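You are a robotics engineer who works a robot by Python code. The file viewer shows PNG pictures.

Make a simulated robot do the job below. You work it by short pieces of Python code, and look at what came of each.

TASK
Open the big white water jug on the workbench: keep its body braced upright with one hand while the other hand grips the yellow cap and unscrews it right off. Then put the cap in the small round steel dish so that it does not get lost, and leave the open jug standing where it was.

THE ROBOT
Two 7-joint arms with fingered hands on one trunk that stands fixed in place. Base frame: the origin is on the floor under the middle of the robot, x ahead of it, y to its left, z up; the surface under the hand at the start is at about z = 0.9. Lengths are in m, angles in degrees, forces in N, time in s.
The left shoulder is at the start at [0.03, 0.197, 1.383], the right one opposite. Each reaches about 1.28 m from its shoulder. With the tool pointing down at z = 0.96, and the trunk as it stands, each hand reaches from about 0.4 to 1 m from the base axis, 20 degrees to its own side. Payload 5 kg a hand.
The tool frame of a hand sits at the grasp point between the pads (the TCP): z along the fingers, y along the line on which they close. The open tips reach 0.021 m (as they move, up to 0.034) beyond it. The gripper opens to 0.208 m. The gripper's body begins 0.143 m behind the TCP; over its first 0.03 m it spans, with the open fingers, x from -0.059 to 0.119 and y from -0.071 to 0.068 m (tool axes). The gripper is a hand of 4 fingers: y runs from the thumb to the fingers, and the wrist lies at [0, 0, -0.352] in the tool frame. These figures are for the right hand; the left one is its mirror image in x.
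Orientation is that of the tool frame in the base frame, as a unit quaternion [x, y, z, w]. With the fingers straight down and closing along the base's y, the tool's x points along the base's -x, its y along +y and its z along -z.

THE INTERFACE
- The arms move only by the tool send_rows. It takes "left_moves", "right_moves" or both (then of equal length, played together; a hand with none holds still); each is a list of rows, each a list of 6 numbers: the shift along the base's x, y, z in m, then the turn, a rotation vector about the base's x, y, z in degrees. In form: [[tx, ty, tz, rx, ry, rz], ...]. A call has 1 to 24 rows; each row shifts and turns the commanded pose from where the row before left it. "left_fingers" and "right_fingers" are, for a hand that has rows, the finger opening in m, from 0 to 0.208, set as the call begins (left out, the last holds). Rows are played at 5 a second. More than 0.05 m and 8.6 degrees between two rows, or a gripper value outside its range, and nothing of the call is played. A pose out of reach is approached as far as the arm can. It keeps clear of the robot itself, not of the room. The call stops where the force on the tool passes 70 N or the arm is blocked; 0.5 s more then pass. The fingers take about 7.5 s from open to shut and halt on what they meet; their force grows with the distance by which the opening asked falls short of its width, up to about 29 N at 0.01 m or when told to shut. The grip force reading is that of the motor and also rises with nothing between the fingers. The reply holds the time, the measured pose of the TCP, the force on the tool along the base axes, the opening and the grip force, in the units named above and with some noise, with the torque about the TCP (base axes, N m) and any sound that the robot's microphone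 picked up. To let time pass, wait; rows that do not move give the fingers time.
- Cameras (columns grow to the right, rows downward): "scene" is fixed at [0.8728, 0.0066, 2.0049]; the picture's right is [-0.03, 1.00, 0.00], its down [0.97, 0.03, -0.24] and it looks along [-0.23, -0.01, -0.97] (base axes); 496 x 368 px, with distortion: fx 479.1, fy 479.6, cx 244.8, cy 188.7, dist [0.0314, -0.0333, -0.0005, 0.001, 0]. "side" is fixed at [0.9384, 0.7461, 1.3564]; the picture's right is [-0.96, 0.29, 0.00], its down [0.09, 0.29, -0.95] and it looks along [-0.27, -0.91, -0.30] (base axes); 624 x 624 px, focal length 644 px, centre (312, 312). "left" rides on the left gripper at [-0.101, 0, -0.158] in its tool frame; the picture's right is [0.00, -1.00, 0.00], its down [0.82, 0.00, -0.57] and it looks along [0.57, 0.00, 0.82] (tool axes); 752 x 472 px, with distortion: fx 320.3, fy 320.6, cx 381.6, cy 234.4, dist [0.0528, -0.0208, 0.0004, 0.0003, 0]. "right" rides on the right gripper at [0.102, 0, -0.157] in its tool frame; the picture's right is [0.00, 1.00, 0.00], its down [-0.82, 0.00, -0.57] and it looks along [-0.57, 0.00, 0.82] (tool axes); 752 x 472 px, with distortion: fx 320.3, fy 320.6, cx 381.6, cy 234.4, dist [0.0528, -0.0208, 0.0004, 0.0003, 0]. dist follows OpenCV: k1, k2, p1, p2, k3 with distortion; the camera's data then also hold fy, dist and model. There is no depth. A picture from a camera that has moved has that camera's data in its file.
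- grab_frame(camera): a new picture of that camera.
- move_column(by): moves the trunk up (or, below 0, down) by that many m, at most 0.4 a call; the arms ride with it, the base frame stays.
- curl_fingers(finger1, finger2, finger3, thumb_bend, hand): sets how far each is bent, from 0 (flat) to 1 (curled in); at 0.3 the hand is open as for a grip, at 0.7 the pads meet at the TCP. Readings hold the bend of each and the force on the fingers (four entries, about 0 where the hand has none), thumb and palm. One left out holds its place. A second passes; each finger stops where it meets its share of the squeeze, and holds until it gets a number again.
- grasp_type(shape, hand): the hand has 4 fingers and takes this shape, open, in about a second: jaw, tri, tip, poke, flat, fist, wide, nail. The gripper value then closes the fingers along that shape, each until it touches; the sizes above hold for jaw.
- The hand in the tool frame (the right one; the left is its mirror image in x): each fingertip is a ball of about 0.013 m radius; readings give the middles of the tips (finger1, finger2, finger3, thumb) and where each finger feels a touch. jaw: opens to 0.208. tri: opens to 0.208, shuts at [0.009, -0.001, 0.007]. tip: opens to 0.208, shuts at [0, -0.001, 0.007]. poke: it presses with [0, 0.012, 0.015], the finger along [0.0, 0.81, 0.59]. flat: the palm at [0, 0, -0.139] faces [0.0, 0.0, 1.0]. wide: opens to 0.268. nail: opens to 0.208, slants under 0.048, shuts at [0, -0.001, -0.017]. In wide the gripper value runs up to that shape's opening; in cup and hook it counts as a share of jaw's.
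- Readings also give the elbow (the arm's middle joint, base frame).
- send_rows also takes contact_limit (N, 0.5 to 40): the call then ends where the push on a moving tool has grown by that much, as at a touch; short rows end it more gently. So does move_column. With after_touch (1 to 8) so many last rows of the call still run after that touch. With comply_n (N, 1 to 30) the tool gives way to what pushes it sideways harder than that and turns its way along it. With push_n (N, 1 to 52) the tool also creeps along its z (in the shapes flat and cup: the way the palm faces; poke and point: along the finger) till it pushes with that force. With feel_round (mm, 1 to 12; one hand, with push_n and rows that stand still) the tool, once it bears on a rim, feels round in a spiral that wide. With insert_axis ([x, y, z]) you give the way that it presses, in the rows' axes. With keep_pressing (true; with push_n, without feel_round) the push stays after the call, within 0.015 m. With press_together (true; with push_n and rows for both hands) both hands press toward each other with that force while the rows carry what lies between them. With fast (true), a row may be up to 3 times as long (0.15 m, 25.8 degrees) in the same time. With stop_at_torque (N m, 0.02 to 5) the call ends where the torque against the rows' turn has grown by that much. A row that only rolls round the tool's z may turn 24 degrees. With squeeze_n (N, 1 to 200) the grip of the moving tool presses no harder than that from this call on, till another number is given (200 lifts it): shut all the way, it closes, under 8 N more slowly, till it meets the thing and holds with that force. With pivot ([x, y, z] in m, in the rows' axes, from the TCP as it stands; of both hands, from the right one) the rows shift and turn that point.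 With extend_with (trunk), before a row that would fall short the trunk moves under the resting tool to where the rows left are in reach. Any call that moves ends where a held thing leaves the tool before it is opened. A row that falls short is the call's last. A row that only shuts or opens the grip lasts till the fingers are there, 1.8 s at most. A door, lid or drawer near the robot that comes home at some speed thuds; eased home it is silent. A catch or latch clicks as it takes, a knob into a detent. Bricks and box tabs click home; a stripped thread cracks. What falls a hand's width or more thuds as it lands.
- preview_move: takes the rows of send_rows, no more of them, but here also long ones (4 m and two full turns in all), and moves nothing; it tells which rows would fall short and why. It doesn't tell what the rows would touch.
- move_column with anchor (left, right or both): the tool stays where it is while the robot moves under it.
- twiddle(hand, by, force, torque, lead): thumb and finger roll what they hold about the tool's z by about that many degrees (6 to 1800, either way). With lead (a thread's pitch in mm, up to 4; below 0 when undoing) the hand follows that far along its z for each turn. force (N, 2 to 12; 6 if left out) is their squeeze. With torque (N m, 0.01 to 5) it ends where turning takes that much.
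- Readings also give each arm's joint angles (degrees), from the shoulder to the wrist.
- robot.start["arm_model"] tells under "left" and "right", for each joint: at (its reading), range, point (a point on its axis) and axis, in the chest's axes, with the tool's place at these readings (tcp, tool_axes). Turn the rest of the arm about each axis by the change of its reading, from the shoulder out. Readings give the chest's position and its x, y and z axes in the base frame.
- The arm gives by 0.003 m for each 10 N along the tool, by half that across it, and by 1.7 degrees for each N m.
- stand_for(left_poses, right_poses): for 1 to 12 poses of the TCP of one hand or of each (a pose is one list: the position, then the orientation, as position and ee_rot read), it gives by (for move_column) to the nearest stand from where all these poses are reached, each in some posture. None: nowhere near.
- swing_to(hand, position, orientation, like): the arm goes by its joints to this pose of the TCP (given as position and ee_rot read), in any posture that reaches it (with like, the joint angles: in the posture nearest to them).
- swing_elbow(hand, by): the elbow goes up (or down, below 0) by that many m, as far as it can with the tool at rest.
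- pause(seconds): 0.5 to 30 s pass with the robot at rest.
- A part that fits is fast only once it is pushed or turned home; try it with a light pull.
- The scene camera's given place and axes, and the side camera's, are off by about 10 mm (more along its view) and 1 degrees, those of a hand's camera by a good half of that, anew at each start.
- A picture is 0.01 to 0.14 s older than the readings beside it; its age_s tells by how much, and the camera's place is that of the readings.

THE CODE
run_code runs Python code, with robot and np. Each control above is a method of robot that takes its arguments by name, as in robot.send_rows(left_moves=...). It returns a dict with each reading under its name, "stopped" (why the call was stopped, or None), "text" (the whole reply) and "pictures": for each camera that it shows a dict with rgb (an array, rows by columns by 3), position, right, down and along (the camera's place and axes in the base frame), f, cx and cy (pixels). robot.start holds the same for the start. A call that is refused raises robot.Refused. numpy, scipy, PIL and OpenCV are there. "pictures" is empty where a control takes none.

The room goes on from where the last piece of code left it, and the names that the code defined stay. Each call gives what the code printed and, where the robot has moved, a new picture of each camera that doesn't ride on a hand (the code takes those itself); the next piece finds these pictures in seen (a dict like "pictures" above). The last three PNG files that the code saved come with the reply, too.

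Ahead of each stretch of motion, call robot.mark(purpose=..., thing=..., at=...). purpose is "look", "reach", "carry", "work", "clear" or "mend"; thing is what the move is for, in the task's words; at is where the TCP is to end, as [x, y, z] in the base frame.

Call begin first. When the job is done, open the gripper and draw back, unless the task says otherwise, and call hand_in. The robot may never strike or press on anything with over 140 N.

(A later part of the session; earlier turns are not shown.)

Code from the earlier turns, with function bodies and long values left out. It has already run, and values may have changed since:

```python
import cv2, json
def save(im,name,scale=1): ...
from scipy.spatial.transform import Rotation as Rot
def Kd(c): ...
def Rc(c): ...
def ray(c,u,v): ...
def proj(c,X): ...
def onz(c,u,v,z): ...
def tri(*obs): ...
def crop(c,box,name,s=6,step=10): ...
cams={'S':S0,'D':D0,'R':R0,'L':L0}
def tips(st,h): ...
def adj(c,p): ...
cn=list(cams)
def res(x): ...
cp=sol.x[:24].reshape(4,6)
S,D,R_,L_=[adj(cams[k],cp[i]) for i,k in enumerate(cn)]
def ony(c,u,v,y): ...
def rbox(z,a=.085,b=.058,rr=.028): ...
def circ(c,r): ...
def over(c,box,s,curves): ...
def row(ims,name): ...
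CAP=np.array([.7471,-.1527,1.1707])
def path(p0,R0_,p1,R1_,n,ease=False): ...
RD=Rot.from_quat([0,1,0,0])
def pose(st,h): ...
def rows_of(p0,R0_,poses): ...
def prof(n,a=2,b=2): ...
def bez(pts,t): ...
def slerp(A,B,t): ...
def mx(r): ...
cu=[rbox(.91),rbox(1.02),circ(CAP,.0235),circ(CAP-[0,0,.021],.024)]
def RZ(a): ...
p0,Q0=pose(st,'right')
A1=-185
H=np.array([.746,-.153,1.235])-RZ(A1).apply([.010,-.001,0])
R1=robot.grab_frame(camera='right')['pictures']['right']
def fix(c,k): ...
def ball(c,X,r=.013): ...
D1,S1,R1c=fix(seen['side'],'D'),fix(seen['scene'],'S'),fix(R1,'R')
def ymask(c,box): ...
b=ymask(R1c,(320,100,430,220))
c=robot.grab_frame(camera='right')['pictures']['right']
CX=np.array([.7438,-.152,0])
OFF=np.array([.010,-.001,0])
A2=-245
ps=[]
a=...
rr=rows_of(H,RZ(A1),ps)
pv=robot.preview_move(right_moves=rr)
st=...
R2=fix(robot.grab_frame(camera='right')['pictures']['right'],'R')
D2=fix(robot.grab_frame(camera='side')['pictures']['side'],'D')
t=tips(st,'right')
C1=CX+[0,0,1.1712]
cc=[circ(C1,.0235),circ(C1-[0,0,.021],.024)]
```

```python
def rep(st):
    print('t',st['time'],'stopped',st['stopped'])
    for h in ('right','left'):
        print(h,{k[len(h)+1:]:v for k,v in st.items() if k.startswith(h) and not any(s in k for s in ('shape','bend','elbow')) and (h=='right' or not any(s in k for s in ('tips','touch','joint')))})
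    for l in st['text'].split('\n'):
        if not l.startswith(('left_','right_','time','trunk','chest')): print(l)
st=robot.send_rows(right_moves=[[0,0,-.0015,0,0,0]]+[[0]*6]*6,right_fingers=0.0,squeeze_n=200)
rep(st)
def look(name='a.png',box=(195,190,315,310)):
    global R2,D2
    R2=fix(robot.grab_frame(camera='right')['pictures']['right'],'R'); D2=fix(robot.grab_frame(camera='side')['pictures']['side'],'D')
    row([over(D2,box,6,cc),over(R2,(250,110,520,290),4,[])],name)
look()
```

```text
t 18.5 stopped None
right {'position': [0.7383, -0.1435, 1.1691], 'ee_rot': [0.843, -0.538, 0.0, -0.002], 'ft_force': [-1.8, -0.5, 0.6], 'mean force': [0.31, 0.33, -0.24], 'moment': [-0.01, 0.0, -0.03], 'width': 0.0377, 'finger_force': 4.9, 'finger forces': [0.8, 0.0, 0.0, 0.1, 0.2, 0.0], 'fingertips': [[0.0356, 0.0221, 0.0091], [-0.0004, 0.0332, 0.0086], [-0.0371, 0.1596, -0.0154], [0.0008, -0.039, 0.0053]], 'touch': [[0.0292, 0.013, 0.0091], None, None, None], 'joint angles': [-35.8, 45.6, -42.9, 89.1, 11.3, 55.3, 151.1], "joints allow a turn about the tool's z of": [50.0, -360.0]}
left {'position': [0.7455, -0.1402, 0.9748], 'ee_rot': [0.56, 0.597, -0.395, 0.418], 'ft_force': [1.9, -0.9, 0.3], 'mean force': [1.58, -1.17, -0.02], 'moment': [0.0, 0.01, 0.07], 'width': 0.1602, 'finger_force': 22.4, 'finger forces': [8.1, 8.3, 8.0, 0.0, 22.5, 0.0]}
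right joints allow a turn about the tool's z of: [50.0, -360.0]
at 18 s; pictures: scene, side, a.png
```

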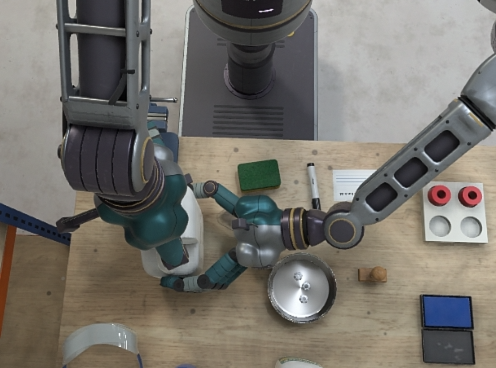

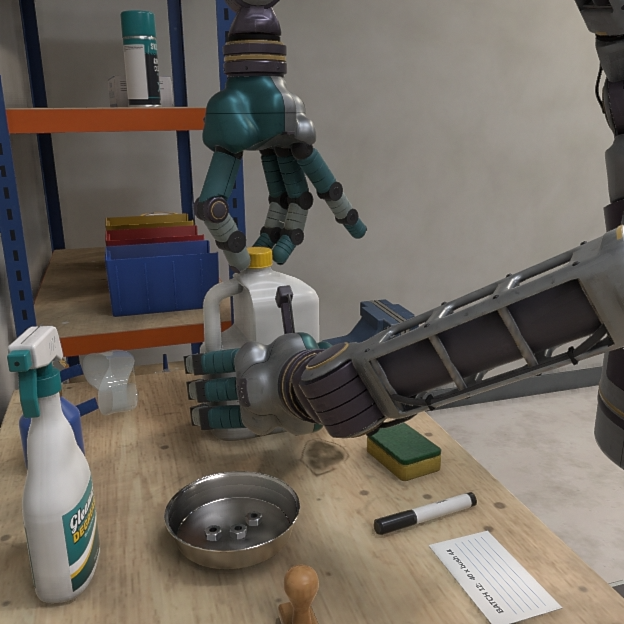

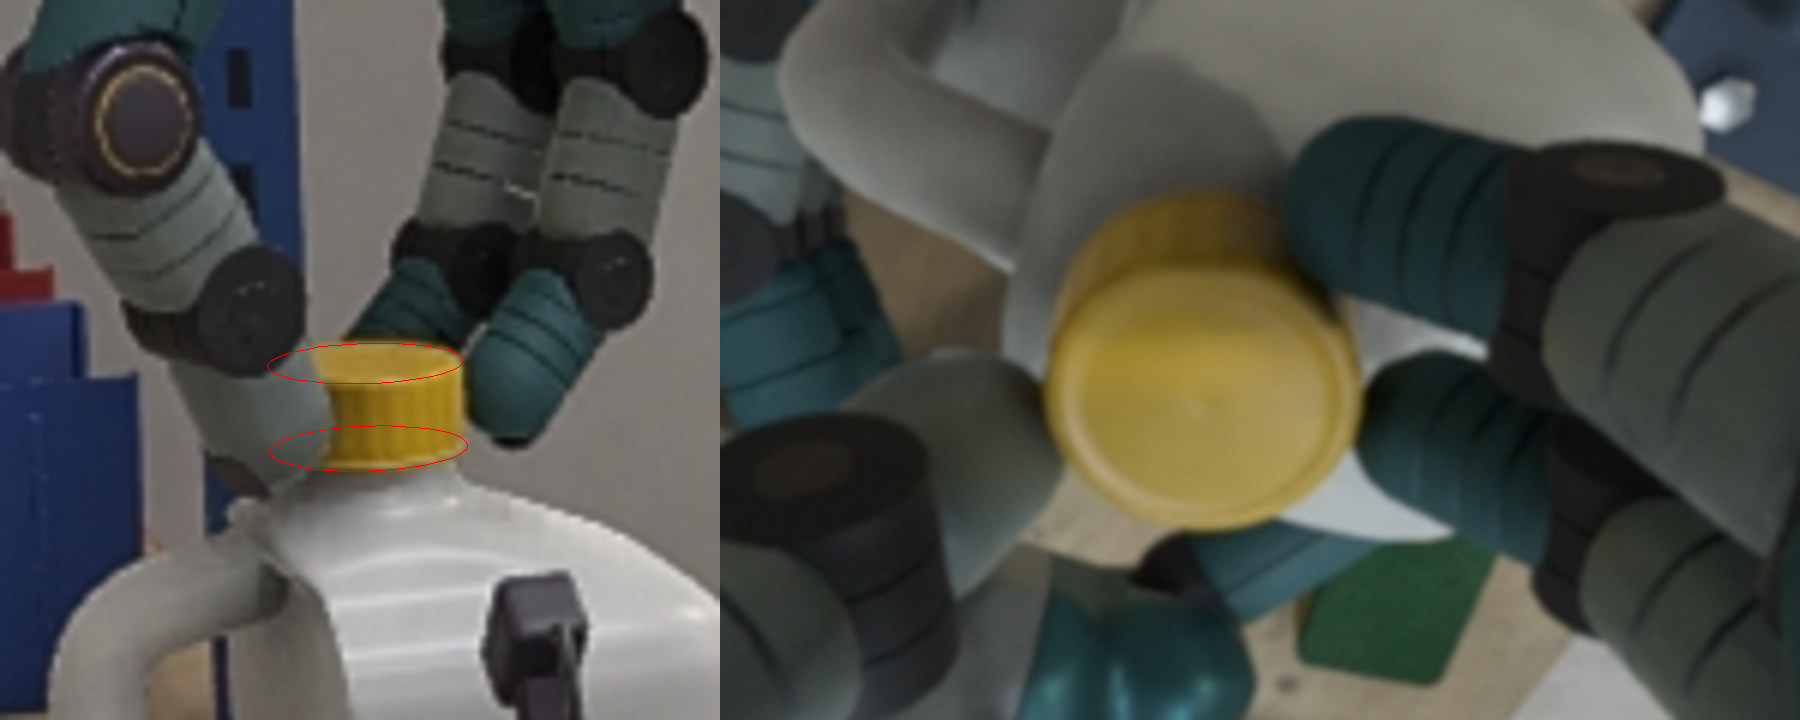

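```python
st=robot.pause(seconds=.6); rep(st); look()
```

```text
t 19.1 stopped None
right {'position': [0.7384, -0.1434, 1.1686], 'ee_rot': [0.843, -0.538, -0.002, -0.002], 'ft_force': [-1.0, -0.2, -0.4], 'mean force': [-1.08, -0.41, 0.06], 'moment': [-0.04, 0.07, -0.07], 'width': 0.0363, 'finger_force': 23.4, 'finger forces': [5.5, 6.3, 0.0, 0.0, 11.4, 0.0], 'fingertips': [[0.0375, 0.0195, 0.0084], [-0.0003, 0.0305, 0.0071], [-0.0374, 0.1472, -0.0046], [0.0, -0.0359, 0.0052]], 'touch': [[0.0295, 0.0133, 0.0074], [0.0036, 0.02, 0.0083], None, [0.0034, -0.0235, 0.0039]], 'joint angles': [-35.8, 45.6, -42.9, 89.1, 11.3, 55.3, 151.2]}
left {'position': [0.7455, -0.1402, 0.9748], 'ee_rot': [0.56, 0.597, -0.395, 0.418], 'ft_force': [1.7, -1.0, -0.8], 'mean force': [1.74, -0.98, -0.31], 'moment': [0.01, 0.07, 0.06], 'width': 0.1602, 'finger_force': 21.5, 'finger forces': [8.1, 8.2, 8.1, 0.0, 22.6, 0.0]}
at 19 s; pictures: scene, side, a.png
```

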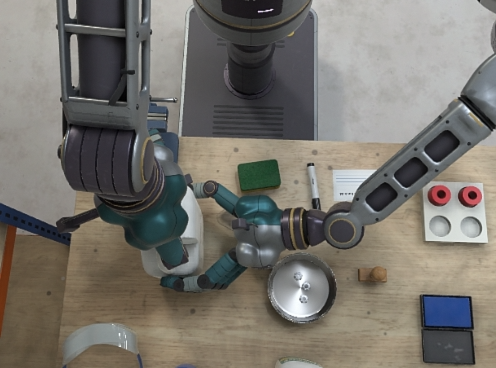

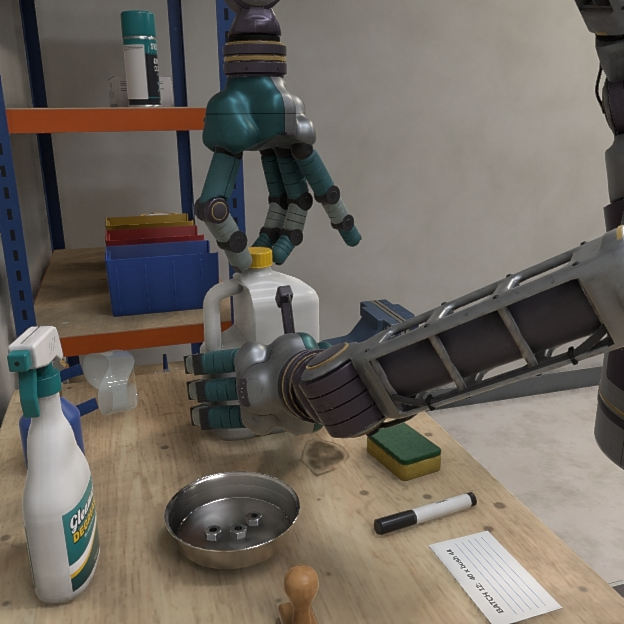

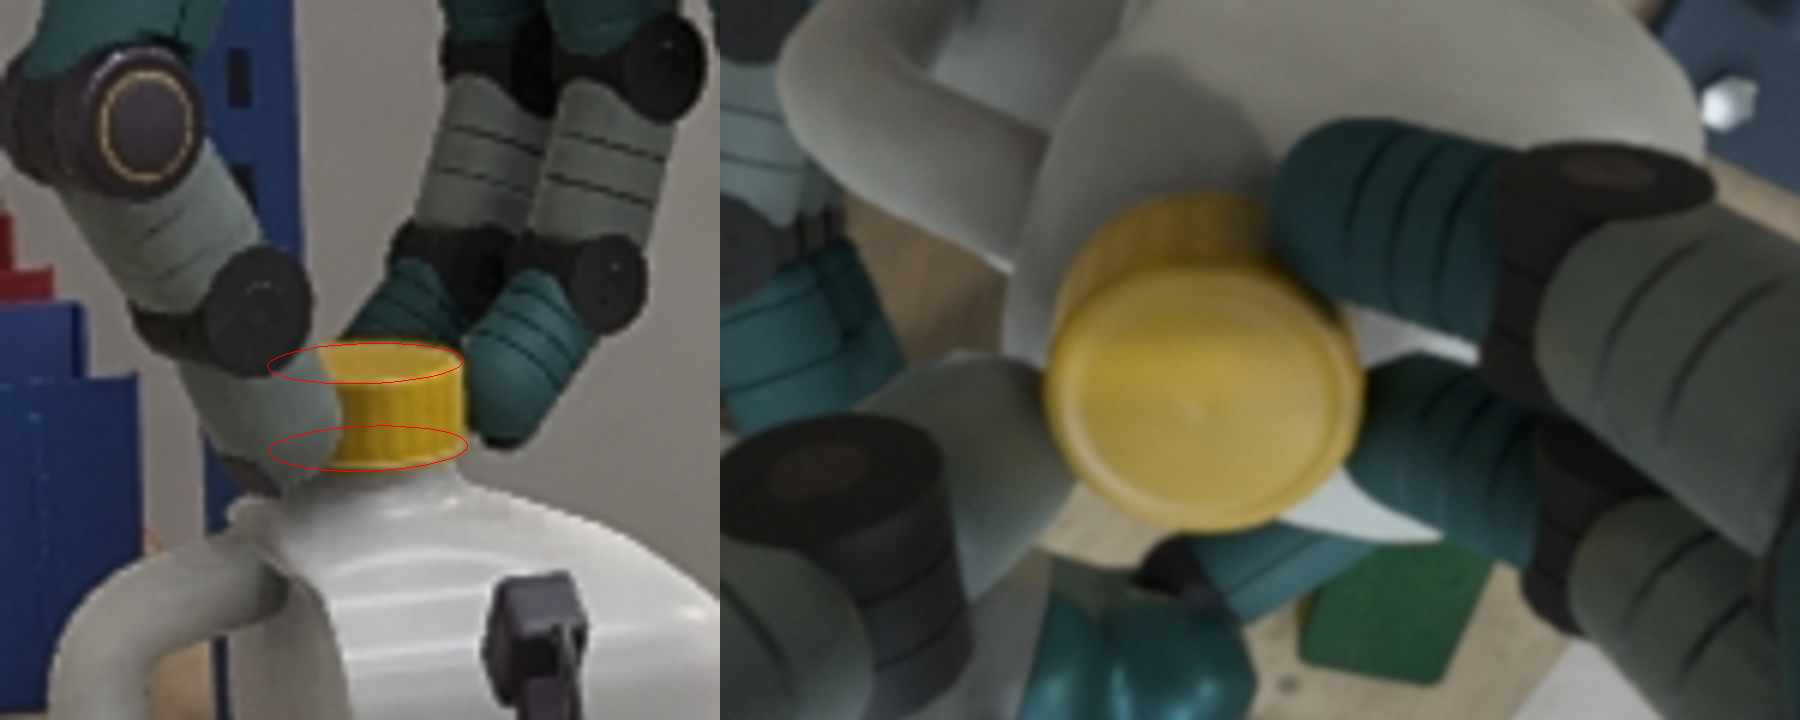

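```python
OFF=np.array([.0106,-.0014,0])
def turn(st,angs,lead=.004,**kw):
    p,Q=pose(st,'right')
    return robot.send_rows(right_moves=[[0,0,lead*a/360,0,0,a] for a in angs],pivot=[float(v) for v in Q.apply(OFF)],**kw)
Rb=R2
robot.mark(purpose='work',thing='yellow cap (unscrew it)',at=[.744,-.152,1.173])
st=turn(st,[2,4,6,8,8,8,8]); rep(st); look()
```

```text
t 21.0 stopped None
right {'position': [0.7326, -0.1499, 1.1686], 'ee_rot': [0.984, -0.179, 0.0, 0.0], 'ft_force': [-2.8, 1.4, 0.4], 'moment': [-0.12, 0.02, -0.04], 'width': 0.0355, 'finger_force': 29.1, 'finger forces': [13.3, 12.7, 0.0, 0.1, 27.7, 0.1], 'fingertips': [[0.0372, 0.0191, 0.008], [-0.0003, 0.0305, 0.0071], [-0.037, 0.1307, 0.0043], [0.0, -0.0359, 0.0052]], 'touch': [[0.0297, 0.0119, 0.0081], [0.0026, 0.0196, 0.008], None, [0.0048, -0.0241, 0.004]], 'joint angles': [-29.4, 41.7, -32.5, 89.9, 1.1, 54.3, 113.6], "joints allow a turn about the tool's z of": [100.0, -320.0]}
left {'position': [0.7457, -0.14, 0.9749], 'ee_rot': [0.56, 0.597, -0.395, 0.418], 'ft_force': [2.2, -1.8, 0.3], 'moment': [0.01, -0.01, 0.13], 'width': 0.1596, 'finger_force': 21.8, 'finger forces': [7.8, 8.3, 8.3, 0.1, 22.2, 0.0]}
right joints allow a turn about the tool's z of: [100.0, -320.0]
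at 21 s; pictures: scene, side, a.png
```

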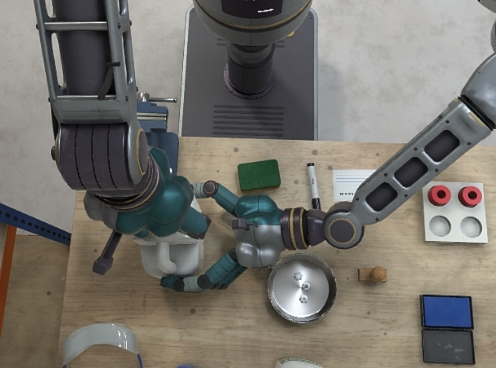

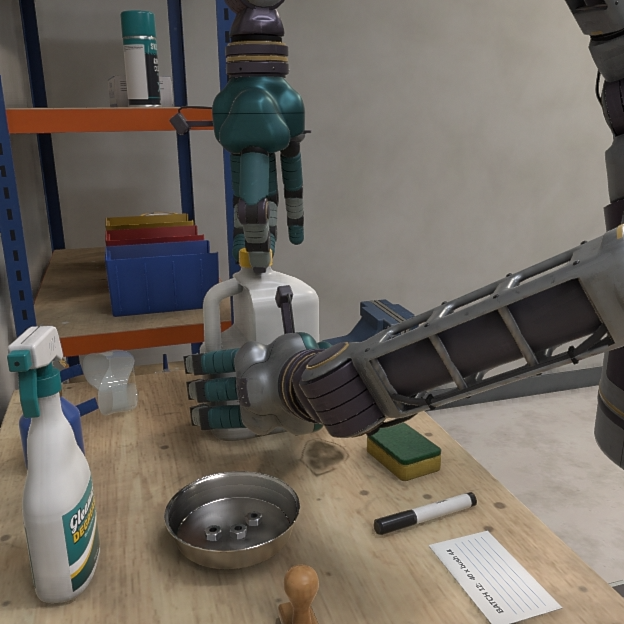

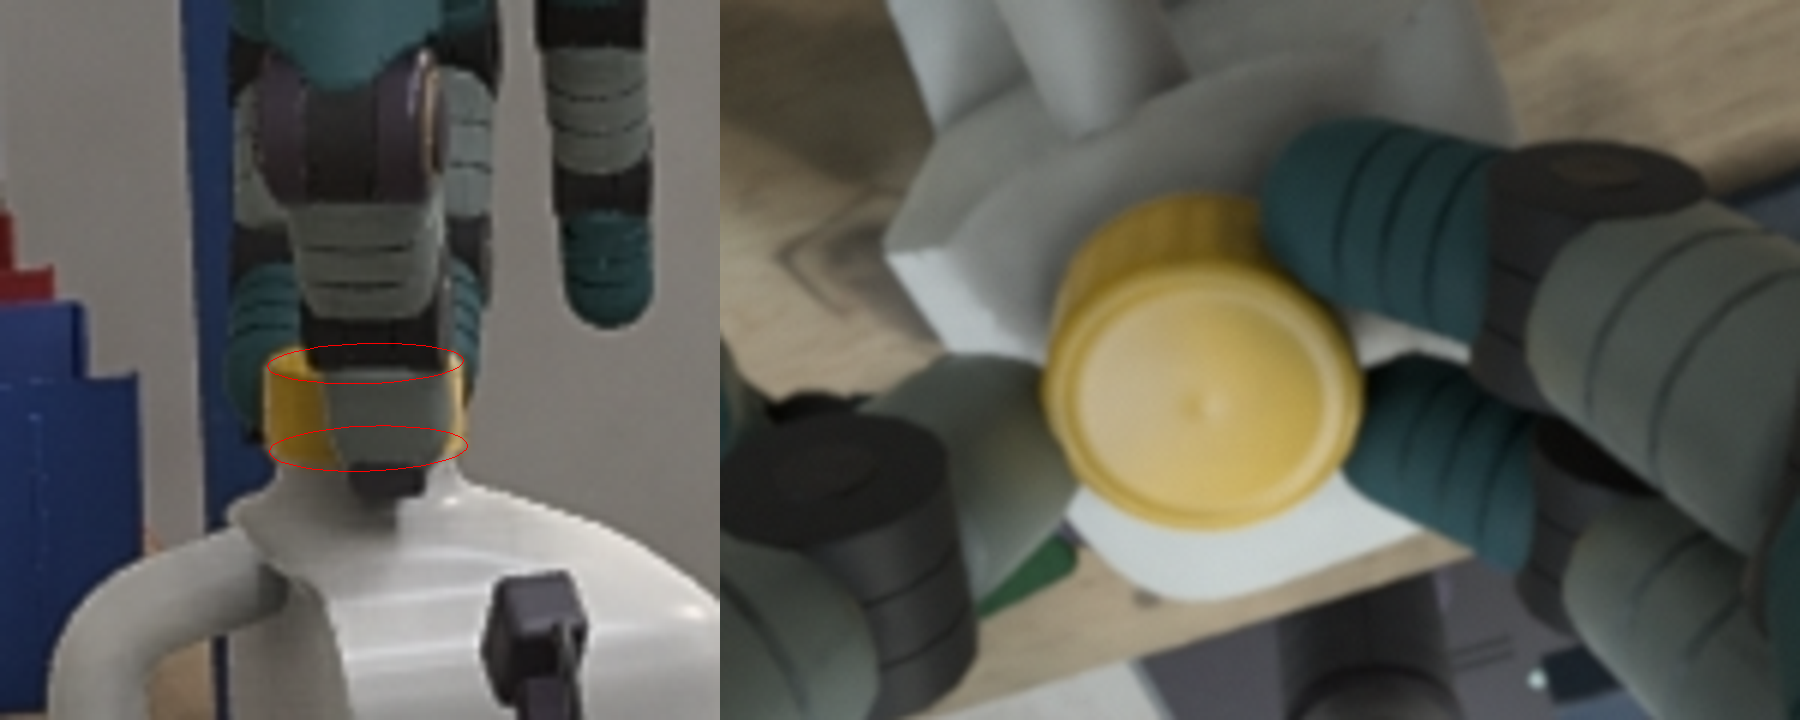

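```python
st=turn(st,[5]+[8.4]*20+[5]); rep(st); look()
```

```text
t 25.8 stopped None
right {'position': [0.7541, -0.1529, 1.1719], 'ee_rot': [0.195, 0.981, 0.001, 0.002], 'ft_force': [3.1, 2.2, 0.6], 'moment': [0.17, -0.06, -0.07], 'width': 0.0354, 'finger_force': 29.0, 'finger forces': [13.9, 14.0, 0.0, 0.0, 25.3, 0.0], 'fingertips': [[0.0372, 0.0191, 0.008], [-0.0003, 0.0305, 0.0071], [-0.0371, 0.1271, 0.0056], [0.0004, -0.0354, 0.0048]], 'touch': [[0.029, 0.0119, 0.0085], [0.0033, 0.0196, 0.0078], None, [0.0034, -0.024, 0.0046]], 'joint angles': [-1.6, 39.4, 8.3, 86.2, -29.2, 60.5, -43.6], "joints allow a turn about the tool's z of": [270.0, -140.0]}
left {'position': [0.7452, -0.1402, 0.9749], 'ee_rot': [0.561, 0.596, -0.394, 0.418], 'ft_force': [-1.0, -1.8, 0.3], 'moment': [0.02, -0.01, 0.04], 'width': 0.159, 'finger_force': 21.6, 'finger forces': [7.1, 7.4, 7.4, 0.1, 22.7, 0.1]}
right joints allow a turn about the tool's z of: [270.0, -140.0]
at 26 s; pictures: scene, side, a.png
```

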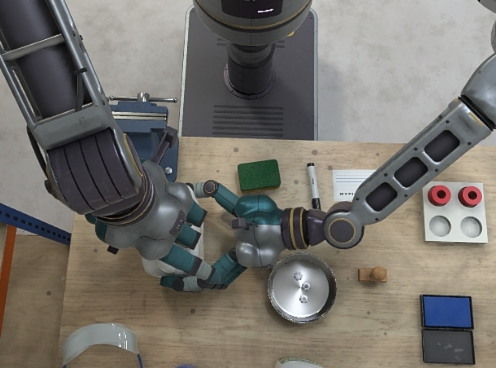

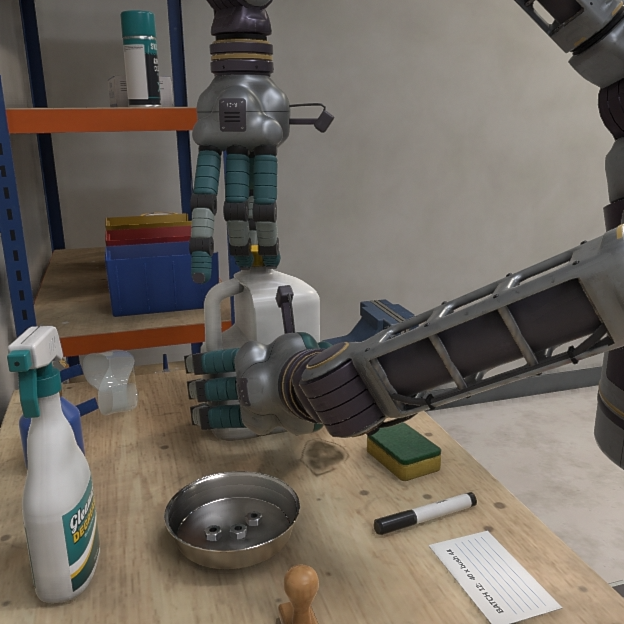

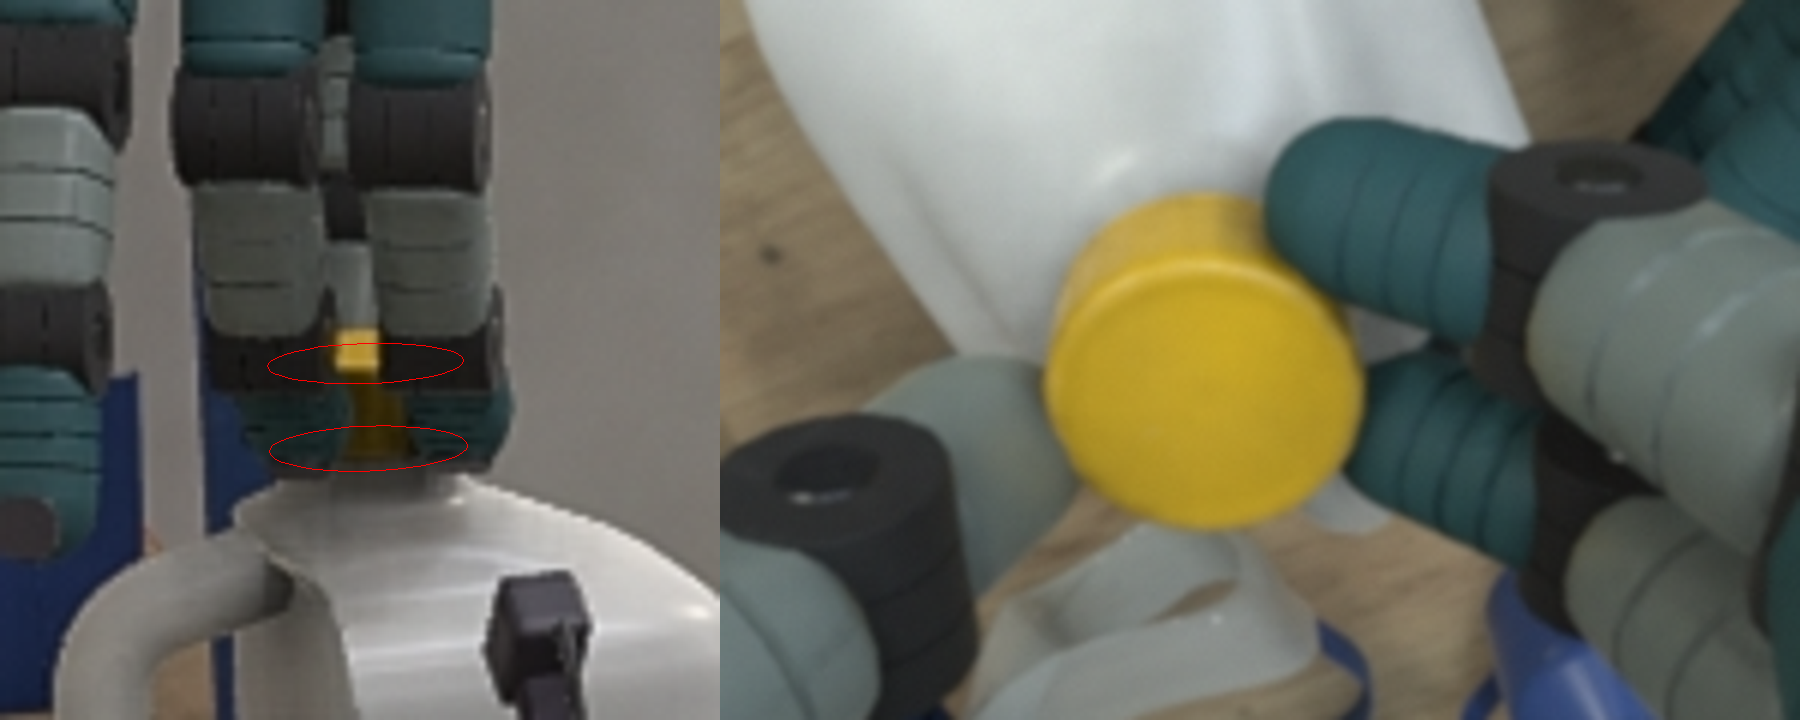

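```python
st=turn(st,[4,6,6,6,6,6,6]+[8.4]*10+[5,2],lead=.006,stop_at_torque=.5); rep(st); look()
```

```text
t 30.2 stopped None
right {'position': [0.738, -0.1429, 1.1733], 'ee_rot': [0.809, -0.588, -0.003, 0.0], 'ft_force': [-1.2, 1.4, 0.2], 'moment': [0.07, 0.04, 0.0], 'width': 0.0354, 'finger_force': 28.6, 'finger forces': [13.3, 13.4, 0.1, 0.1, 26.7, 0.1], 'fingertips': [[0.0372, 0.0191, 0.008], [-0.0003, 0.0305, 0.0071], [-0.0371, 0.1262, 0.0067], [0.0004, -0.0354, 0.0048]], 'touch': [[0.0297, 0.0121, 0.008], [0.0036, 0.0195, 0.0081], None, [0.0032, -0.0242, 0.0041]], 'joint angles': [14.5, 42.8, 34.4, 88.4, -46.2, 68.0, -161.4], "joints allow a turn about the tool's z of": [360.0, -20.0]}
left {'position': [0.7454, -0.1403, 0.9749], 'ee_rot': [0.561, 0.596, -0.395, 0.416], 'ft_force': [0.7, -0.1, 0.0], 'moment': [0.07, 0.03, -0.03], 'width': 0.159, 'finger_force': 22.1, 'finger forces': [7.4, 7.8, 7.7, 0.0, 22.2, 0.0]}
right joints allow a turn about the tool's z of: [360.0, -20.0]
at 30 s; pictures: scene, side, a.png
```

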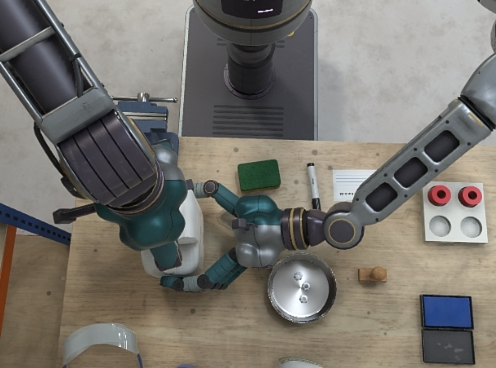

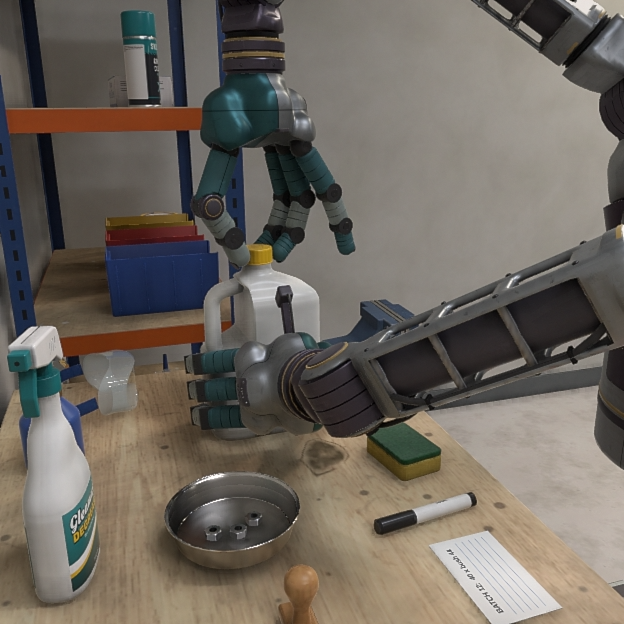

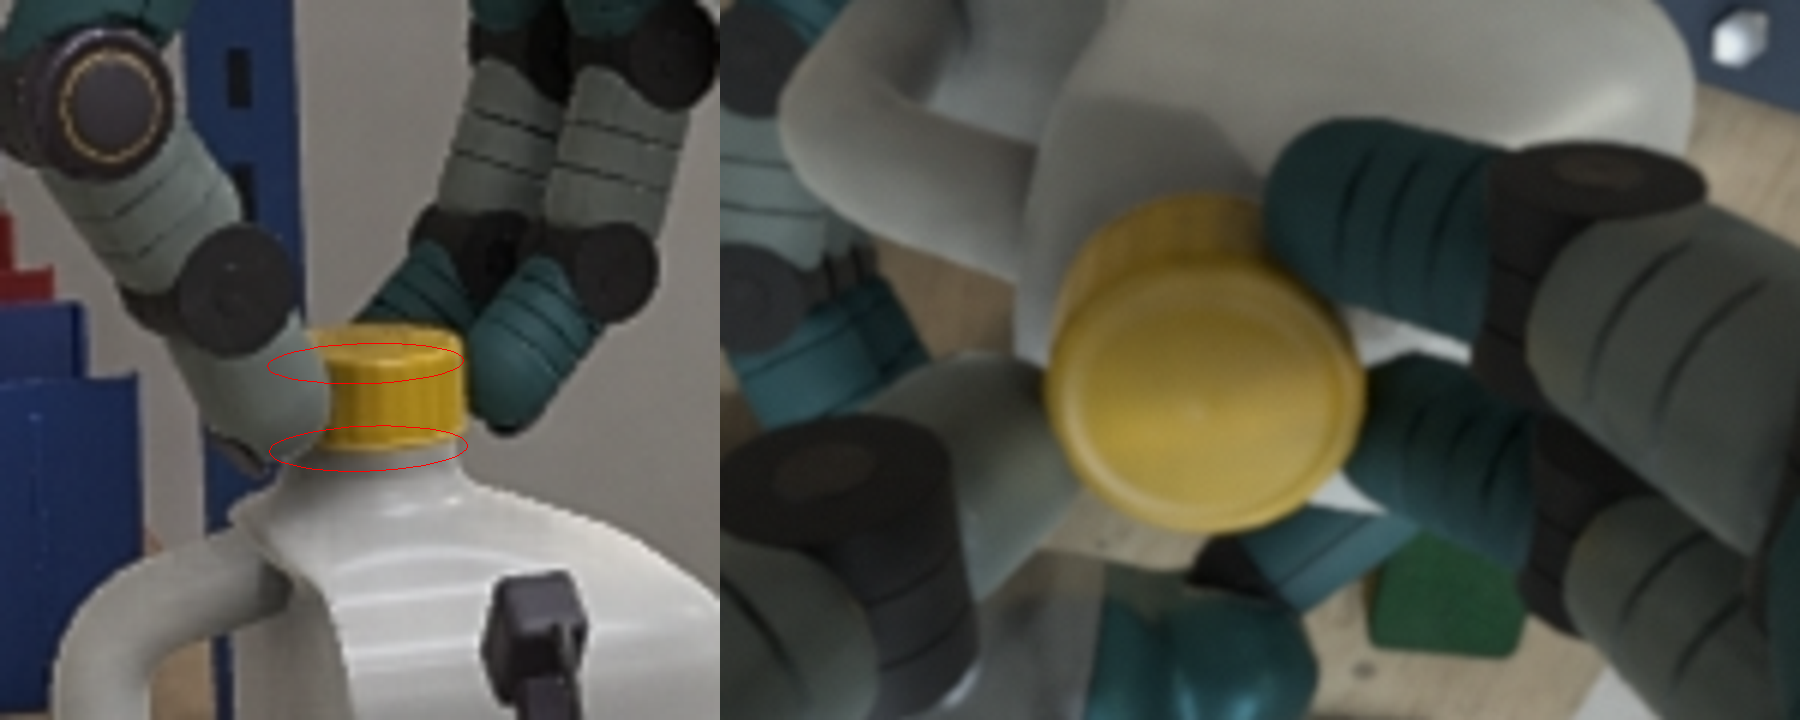

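```python
robot.mark(purpose='work',thing='yellow cap (lift it off the neck)',at=[.738,-.143,1.21])
st=robot.send_rows(right_moves=[[0,0,d,0,0,0] for d in (.001,.001,.001,.001,.002,.003,.004,.005,.005,.005,.005,.005)],contact_limit=4)
rep(st); look()
```

```text
t 33.0 stopped None
right {'position': [0.7384, -0.1425, 1.212], 'ee_rot': [0.809, -0.588, -0.003, 0.0], 'ft_force': [0.7, 0.3, 0.4], 'moment': [0.02, -0.03, 0.02], 'width': 0.0354, 'finger_force': 20.3, 'finger forces': [10.5, 10.0, 0.0, 0.0, 20.1, 0.0], 'fingertips': [[0.0372, 0.0201, 0.0087], [-0.0003, 0.0305, 0.0071], [-0.0366, 0.1242, 0.0056], [0.0004, -0.0354, 0.0048]], 'touch': [[0.0299, 0.0118, 0.0075], [0.0027, 0.0187, 0.0078], None, [0.0033, -0.0237, 0.0044]], 'joint angles': [13.8, 40.9, 35.5, 86.6, -44.4, 71.3, -162.5], "joints allow a turn about the tool's z of": [360.0, -10.0]}
left {'position': [0.7453, -0.1401, 0.9747], 'ee_rot': [0.561, 0.596, -0.395, 0.417], 'ft_force': [0.1, 0.1, -0.8], 'moment': [-0.01, 0.0, -0.01], 'width': 0.159, 'finger_force': 22.0, 'finger forces': [7.5, 7.7, 7.6, 0.0, 22.2, 0.1]}
right joints allow a turn about the tool's z of: [360.0, -10.0]
at 33 s; pictures: scene, side, a.png
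```

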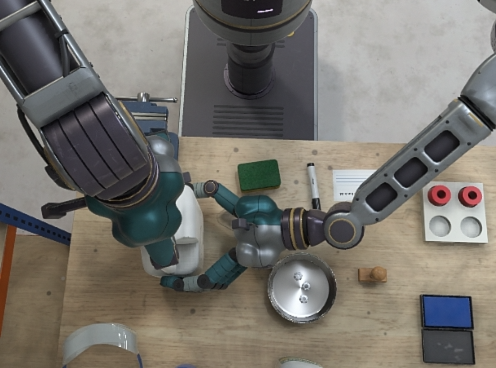

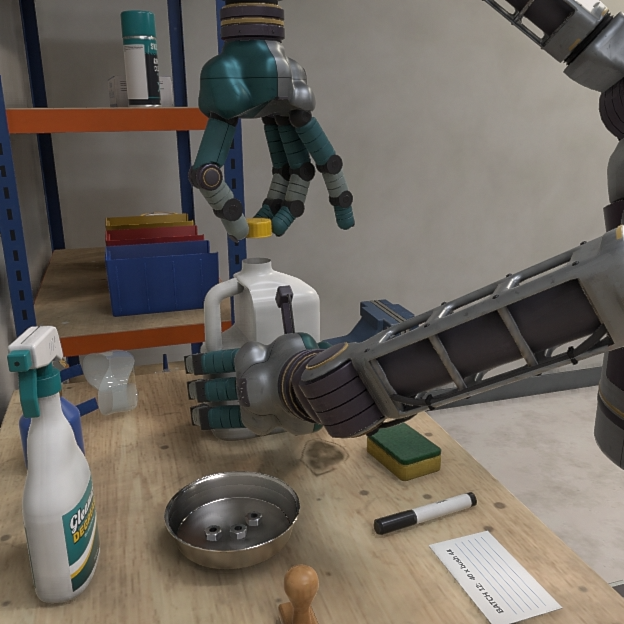

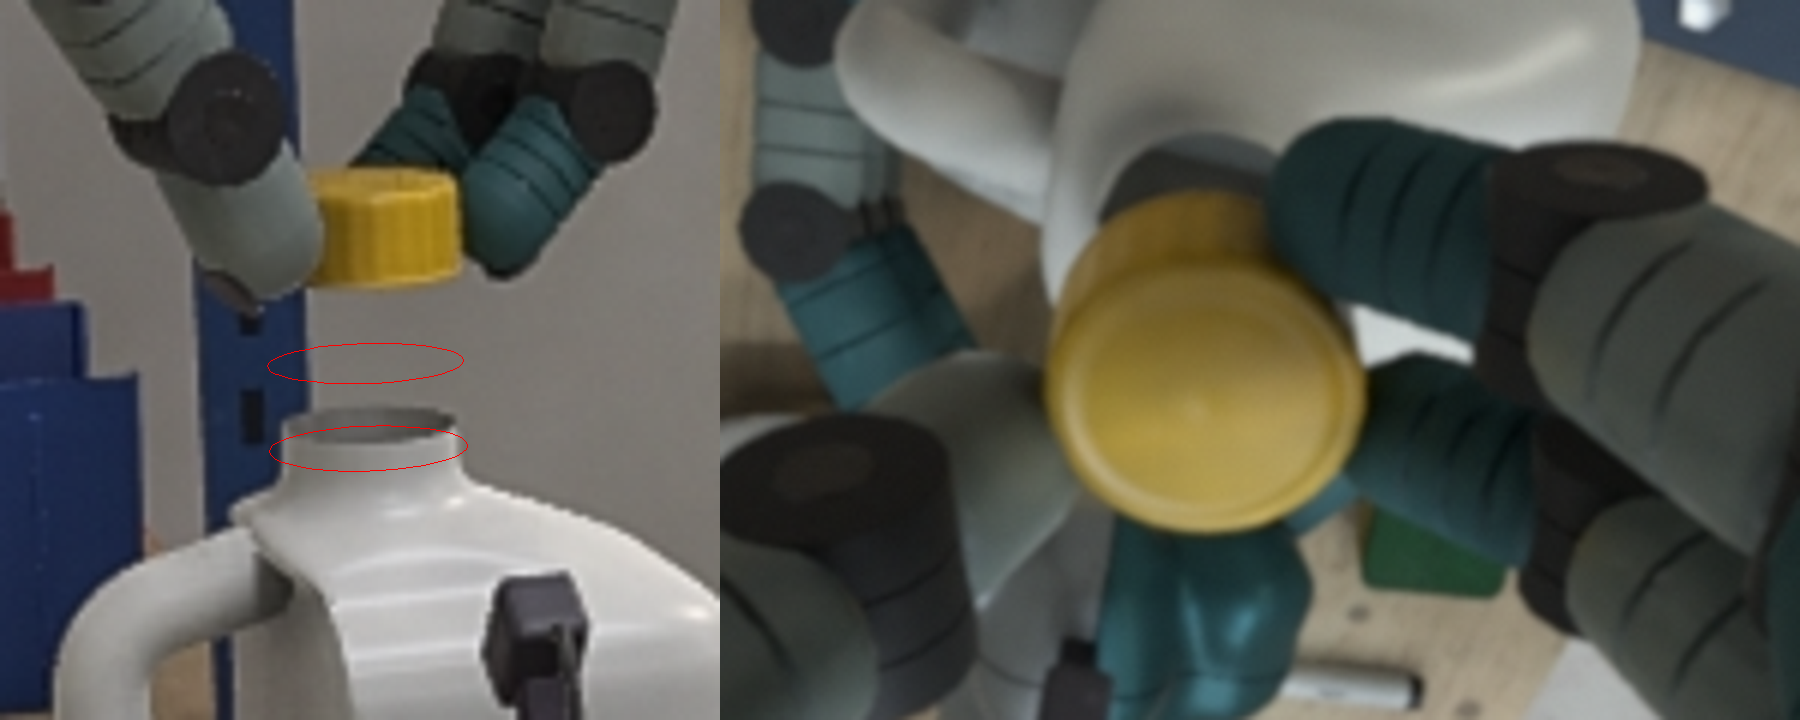

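```python
DC=np.array([.840,.128,0]); nuts=np.array([[.8155,.1216],[.8368,.1398],[.8641,.1337]])
dc=[circ(DC+[0,0,.94],.0755),circ(DC+[0,0,.94],.072),circ(DC+[0,0,.913],.0625)]+[circ([*n,.9225],.0098) for n in nuts]
row([over(S,(260,245,345,330),7,dc),over(fix(seen['side'],'D'),(155,460,310,575),4.5,dc),over(R1c,(50,0,210,110),4,dc)],'a.png')
def spheres(opened):
    out=[]
    for (x,y,z),ang,r in ([((.037,.038,.0085),37,.0125),((0,.038,.008),37,.0125),((0,-.041,.005),-27,.0155)] if opened else [((.037,.02,.0087),46,.0125),((0,.0305,.0071),40,.0125),((0,-.0354,.0048),-29,.0155)]):
        for s in np.linspace(0,.035,12): out.append([x,y+s*np.sin(np.radians(ang)),z-s*np.cos(np.radians(ang)),r])
    return np.array(out)
wall=np.c_[np.linspace(.0625,.072,20),np.linspace(.913,.941,20)]
SP=np.r_[spheres(0),spheres(1)]
def clear(cxy,a,z):
    Q=RZ(a); p=np.r_[cxy,z]-Q.apply(OFF); W=p+Q.apply(SP[:,:3]); rho=np.linalg.norm(W[:,:2]-DC[:2],axis=1)
    dw=(np.hypot(rho[:,None]-wall[:,0],W[:,2:3]-wall[:,1]).min(1)-SP[:,3]).min()
    dn=(np.hypot(np.maximum(np.linalg.norm(W[:,None,:2]-nuts,axis=2)-.0098,0),np.maximum(W[:,2:3]-.9225,0)).min(1)-SP[:,3]).min()
    return dw,dn,np.linalg.norm(nuts-cxy,axis=1).min()-.0098-.0235,.0625-np.linalg.norm(cxy-DC[:2])-.0235
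for z in (.936,.941):
  for a in range(-150,121,15):
    best=max(((min(clear(np.array([x,y]),a,z)),x,y) for x in np.arange(.835,.861,.002) for y in np.arange(.091,.108,.002)))
    print(z,a,np.round(best,4),np.round(clear(np.array(best[1:]),a,z),4))
```

```text
0.936 -150 [-0.0102  0.835   0.107 ] [-0.0102 -0.0066 -0.0089  0.0174]
0.936 -135 [-0.0089  0.835   0.107 ] [-0.0084 -0.0065 -0.0089  0.0174]
0.936 -120 [-0.0072  0.839   0.107 ] [-0.0072 -0.0062 -0.0056  0.018 ]
0.936 -105 [-0.0068  0.835   0.101 ] [-0.0054 -0.0068 -0.0049  0.0115]
0.936 -90 [-0.0072  0.839   0.095 ] [-0.0072 -0.0068  0.0022  0.006 ]
0.936 -75 [-0.0074  0.839   0.107 ] [-0.0041 -0.0074 -0.0056  0.018 ]
0.936 -60 [-0.0064  0.847   0.107 ] [-0.0033 -0.0064 -0.0016  0.0169]
0.936 -45 [-0.0058  0.855   0.107 ] [-0.0051 -0.0058 -0.0051  0.0132]
0.936 -30 [-0.009  0.853  0.107] [-0.009  -0.0077 -0.0044  0.0143]
0.936 -15 [-0.0086  0.861   0.091 ] [-0.0086 -0.0075  0.0095 -0.0035]
0.936 0 [-0.0075  0.861   0.091 ] [-0.0069 -0.0075  0.0095 -0.0035]
0.936 15 [-0.0075  0.861   0.091 ] [-0.0065 -0.0075  0.0095 -0.0035]
0.936 30 [-0.0069  0.839   0.107 ] [-0.0069 -0.0069 -0.0056  0.018 ]
0.936 45 [-0.0053  0.839   0.105 ] [-0.0053 -0.005  -0.0045  0.016 ]
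0.936 60 [-0.0055  0.845   0.107 ] [-0.0045 -0.0055 -0.0005  0.0174]
0.936 75 [-0.0063  0.839   0.107 ] [-0.0063 -0.0061 -0.0056  0.018 ]
0.936 90 [-0.0069  0.855   0.099 ] [-0.0069 -0.0066  0.0026  0.0064]
0.936 105 [-0.0057  0.857   0.107 ] [-0.0051 -0.0052 -0.0057  0.012 ]
0.936 120 [-0.0078  0.861   0.091 ] [-0.0078  0.0036  0.0095 -0.0035]
0.941 -150 [-0.008  0.837  0.107] [-0.008  -0.0018 -0.0073  0.0178]
0.941 -135 [-0.0066  0.839   0.107 ] [-0.0066 -0.0018 -0.0056  0.018 ]
0.941 -120 [-0.0054  0.841   0.107 ] [-0.0054 -0.0017 -0.0039  0.018 ]
0.941 -105 [-0.0038  0.841   0.105 ] [-0.0038 -0.0027 -0.0029  0.016 ]
0.941 -90 [-0.0027  0.845   0.107 ] [-0.0019 -0.0027 -0.0005  0.0174]
0.941 -75 [-0.0027  0.849   0.107 ] [-0.0014 -0.0027 -0.0026  0.0162]
0.941 -60 [-0.002  0.847  0.107] [-0.0014 -0.002  -0.0016  0.0169]
0.941 -45 [-0.0038  0.851   0.107 ] [-0.0038 -0.0027 -0.0036  0.0153]
0.941 -30 [-0.0071  0.853   0.107 ] [-0.0071 -0.0027 -0.0044  0.0143]
0.941 -15 [-0.0087  0.841   0.107 ] [-0.0087 -0.002  -0.0039  0.018 ]
0.941 0 [-0.008  0.837  0.107] [-0.008  -0.0027 -0.0073  0.0178]
0.941 15 [-0.0069  0.839   0.107 ] [-0.0069 -0.0027 -0.0056  0.018 ]
0.941 30 [-0.0055  0.841   0.107 ] [-0.0055 -0.0024 -0.0039  0.018 ]
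0.941 45 [-0.0039  0.841   0.107 ] [-0.0028 -0.001  -0.0039  0.018 ]
0.941 60 [-0.0019  0.843   0.105 ] [-0.0019 -0.0017 -0.0012  0.0158]
0.941 75 [-0.002  0.847  0.107] [-0.0002 -0.002  -0.0016  0.0169]
0.941 90 [-0.002  0.851  0.105] [-0.0019 -0.002  -0.0018  0.0135]
0.941 105 [-0.0042  0.859   0.105 ] [-0.0042  0.0001 -0.0042  0.0092]
0.941 120 [-0.0079  0.861   0.107 ] [-0.0079  0.0022 -0.0064  0.0093]
at 33 s; pictures: a.png
```

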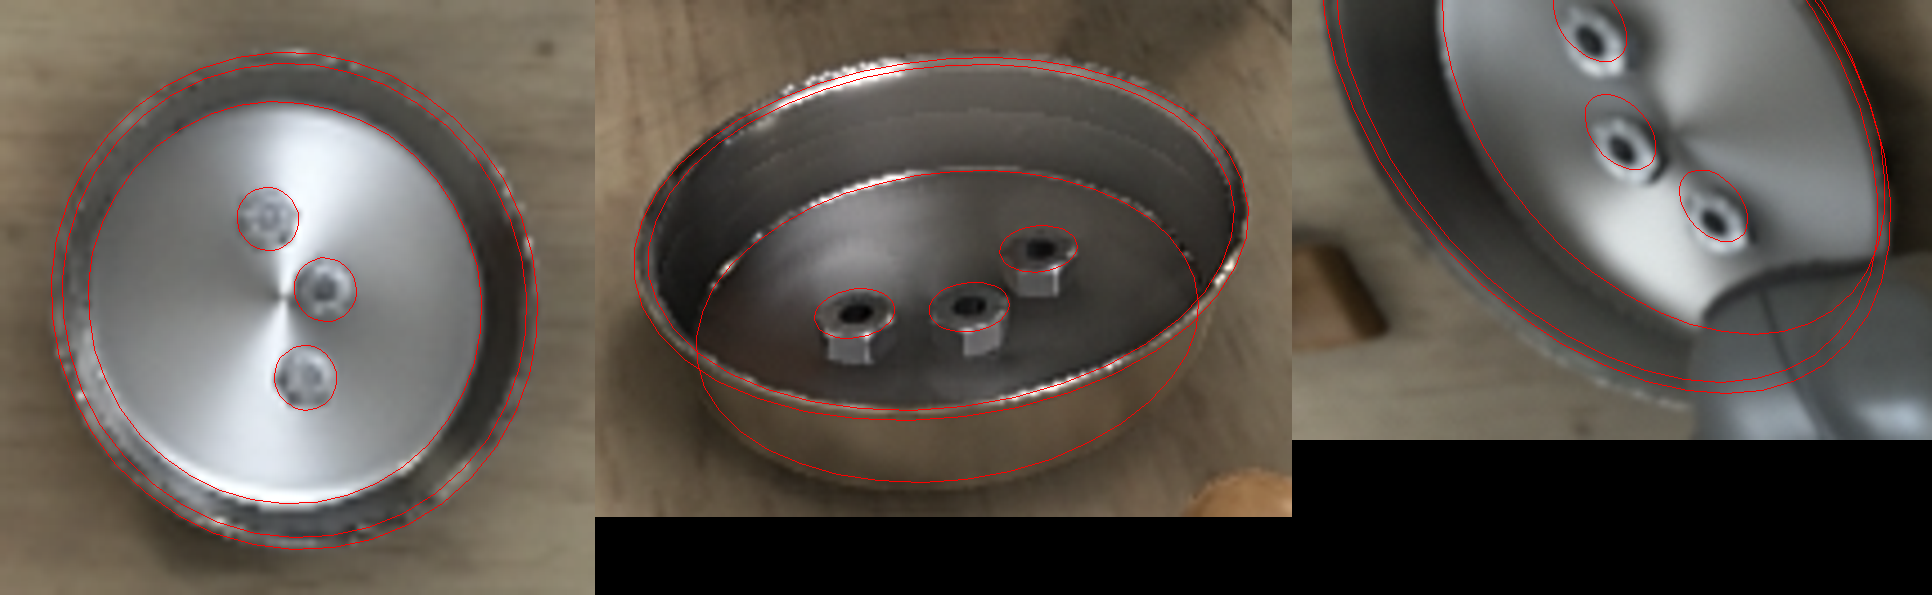

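```python
print(st['right_bend'])
def sph(L):
    return np.array([[x,y+s*np.sin(np.radians(ang)),z-s*np.cos(np.radians(ang)),r] for (x,y,z),ang,r in L for s in np.linspace(0,.035,12)])
for nm,SP in (('curl',np.r_[spheres(0),sph([((.037,.025,.0085),43,.0125),((0,.035,.008),38,.0125),((0,-.040,.005),-27,.0155)])]),
              ('grip',np.r_[spheres(0),sph([((.037,.036,.0085),38,.0125),((0,.036,.008),38,.0125),((0,-.039,.005),-27,.0155)])])):
 for z in (.937,.940,.943):
  for a in range(50,121,10):
    best=max(((min(clear(np.array([x,y]),a,z)),x,y) for x in np.arange(.835,.866,.001) for y in np.arange(.089,.108,.001)))
    print(nm,z,a,np.round(best,4),np.round(clear(np.array(best[1:]),a,z),4))
print('spray edge',onz(S,298,357,1.0),onz(S,298,357,.92),'marker end',onz(S,318,219,.91))
```

```text
[0.67, 0.64, 0.26, 0.61]
curl 0.937 50 [-0.0038  0.841   0.106 ] [-0.0033 -0.0038 -0.0034  0.017 ]
curl 0.937 60 [-0.0043  0.847   0.108 ] [-0.0042 -0.0043 -0.0024  0.0178]
curl 0.937 70 [-0.0058  0.835   0.102 ] [-0.0041 -0.0058 -0.0057  0.0125]
curl 0.937 80 [-0.0054  0.837   0.103 ] [-0.0049 -0.0054 -0.0049  0.0138]
curl 0.937 90 [-0.0047  0.853   0.097 ] [-0.0045 -0.0047  0.005   0.0054]
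curl 0.937 100 [-0.0032  0.857   0.101 ] [-0.0032 -0.0029  0.0002  0.0071]
curl 0.937 110 [-0.0033  0.852   0.106 ] [-0.0033 -0.0032 -0.0031  0.0139]
curl 0.937 120 [-0.0049  0.854   0.107 ] [-0.0048 -0.0049 -0.0048  0.0138]
curl 0.94 50 [-0.0026  0.842   0.106 ] [-0.0026 -0.0015 -0.0025  0.0169]
curl 0.94 60 [-0.002  0.845  0.108] [-0.0013 -0.002  -0.0013  0.0184]
curl 0.94 70 [-0.003  0.849  0.107] [-0.0027 -0.003  -0.0026  0.0162]
curl 0.94 80 [-0.0029  0.839   0.102 ] [-0.0027 -0.0029 -0.0027  0.013 ]
curl 0.94 90 [-0.0025  0.852   0.098 ] [-0.0025 -0.0025  0.0044  0.0067]
curl 0.94 100 [-0.0013  0.856   0.102 ] [-0.0012 -0.0013 -0.0006  0.0085]
curl 0.94 110 [-0.0023  0.848   0.107 ] [-0.0021 -0.0023 -0.0021  0.0165]
curl 0.94 120 [-0.0032  0.848   0.108 ] [-0.0032 -0.0028 -0.003   0.0175]
curl 0.943 50 [-0.0017  0.844   0.108 ] [-0.0013  0.0006 -0.0017  0.0186]
curl 0.943 60 [-0.0005  0.845   0.107 ] [-0.0004  0.0005 -0.0005  0.0174]
curl 0.943 70 [-0.     0.846  0.105] [ 0.0003 -0.      0.0006  0.0152]
curl 0.943 80 [-0.     0.849  0.104] [ 0.0003 -0.      0.      0.0134]
curl 0.943 90 [0.0001 0.851  0.1   ] [0.0001 0.0001 0.0029 0.0089]
curl 0.943 100 [-0.0002  0.846   0.106 ] [ 0.0002  0.0005 -0.0002  0.0162]
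curl 0.943 110 [-0.0011  0.846   0.107 ] [-0.0011  0.0003 -0.001   0.0172]
curl 0.943 120 [-0.002  0.846  0.108] [-0.002   0.     -0.0019  0.0181]
grip 0.937 50 [-0.0038  0.841   0.106 ] [-0.0024 -0.0038 -0.0034  0.017 ]
grip 0.937 60 [-0.0042  0.847   0.108 ] [-0.0033 -0.0042 -0.0024  0.0178]
grip 0.937 70 [-0.0058  0.84    0.108 ] [-0.0024 -0.0058 -0.0053  0.019 ]
grip 0.937 80 [-0.0059  0.84    0.108 ] [-0.005  -0.0059 -0.0053  0.019 ]
grip 0.937 90 [-0.0056  0.855   0.099 ] [-0.0051 -0.0056  0.0026  0.0064]
grip 0.937 100 [-0.0045  0.859   0.104 ] [-0.0039 -0.0045 -0.0032  0.0084]
grip 0.937 110 [-0.0055  0.862   0.106 ] [-0.0054 -0.0004 -0.0055  0.0079]
grip 0.937 120 [-0.0061  0.862   0.089 ] [-0.0061  0.0058  0.0114 -0.0058]
grip 0.94 50 [-0.002  0.844  0.108] [-0.0018 -0.002  -0.0017  0.0186]
grip 0.94 60 [-0.0019  0.846   0.108 ] [-0.0012 -0.0018 -0.0019  0.0181]
grip 0.94 70 [-0.003  0.843  0.108] [ 0.0014 -0.003  -0.0026  0.0188]
grip 0.94 80 [-0.003  0.852  0.105] [-0.0024 -0.003  -0.0022  0.0131]
grip 0.94 90 [-0.003  0.855  0.101] [-0.0029 -0.003   0.0006  0.0081]
grip 0.94 100 [-0.003  0.858  0.104] [-0.0029 -0.002  -0.003   0.009 ]
grip 0.94 110 [-0.0048  0.865   0.105 ] [-0.0048  0.0031 -0.0046  0.005 ]
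grip 0.94 120 [-0.0068  0.864   0.089 ] [-0.0067  0.0087  0.0114 -0.0068]
grip 0.943 50 [-0.0013  0.844   0.107 ] [-0.001   0.0009 -0.0013  0.0176]
grip 0.943 60 [-0.0001  0.845   0.106 ] [-0.0001  0.0003  0.0001  0.0164]
grip 0.943 70 [-0.     0.847  0.105] [ 0.0004 -0.      0.0001  0.015 ]
grip 0.943 80 [-0.     0.85   0.103] [ 0.0001 -0.      0.0005  0.0121]
grip 0.943 90 [-0.0007  0.853   0.103 ] [-0.0006 -0.     -0.0007  0.0108]
grip 0.943 100 [-0.0023  0.86    0.103 ] [-0.0022  0.0014 -0.0023  0.007 ]
grip 0.943 110 [-0.0044  0.85    0.108 ] [-0.0044  0.001  -0.004   0.0166]
grip 0.943 120 [-0.006  0.854  0.108] [-0.006   0.0008 -0.0057  0.0146]
spray edge [0.9786 0.1146 1.    ] [0.986  0.1233 0.92  ] marker end [0.6838 0.1687 0.91  ]
at 33 s; pictures: none, as the robot has not moved
```

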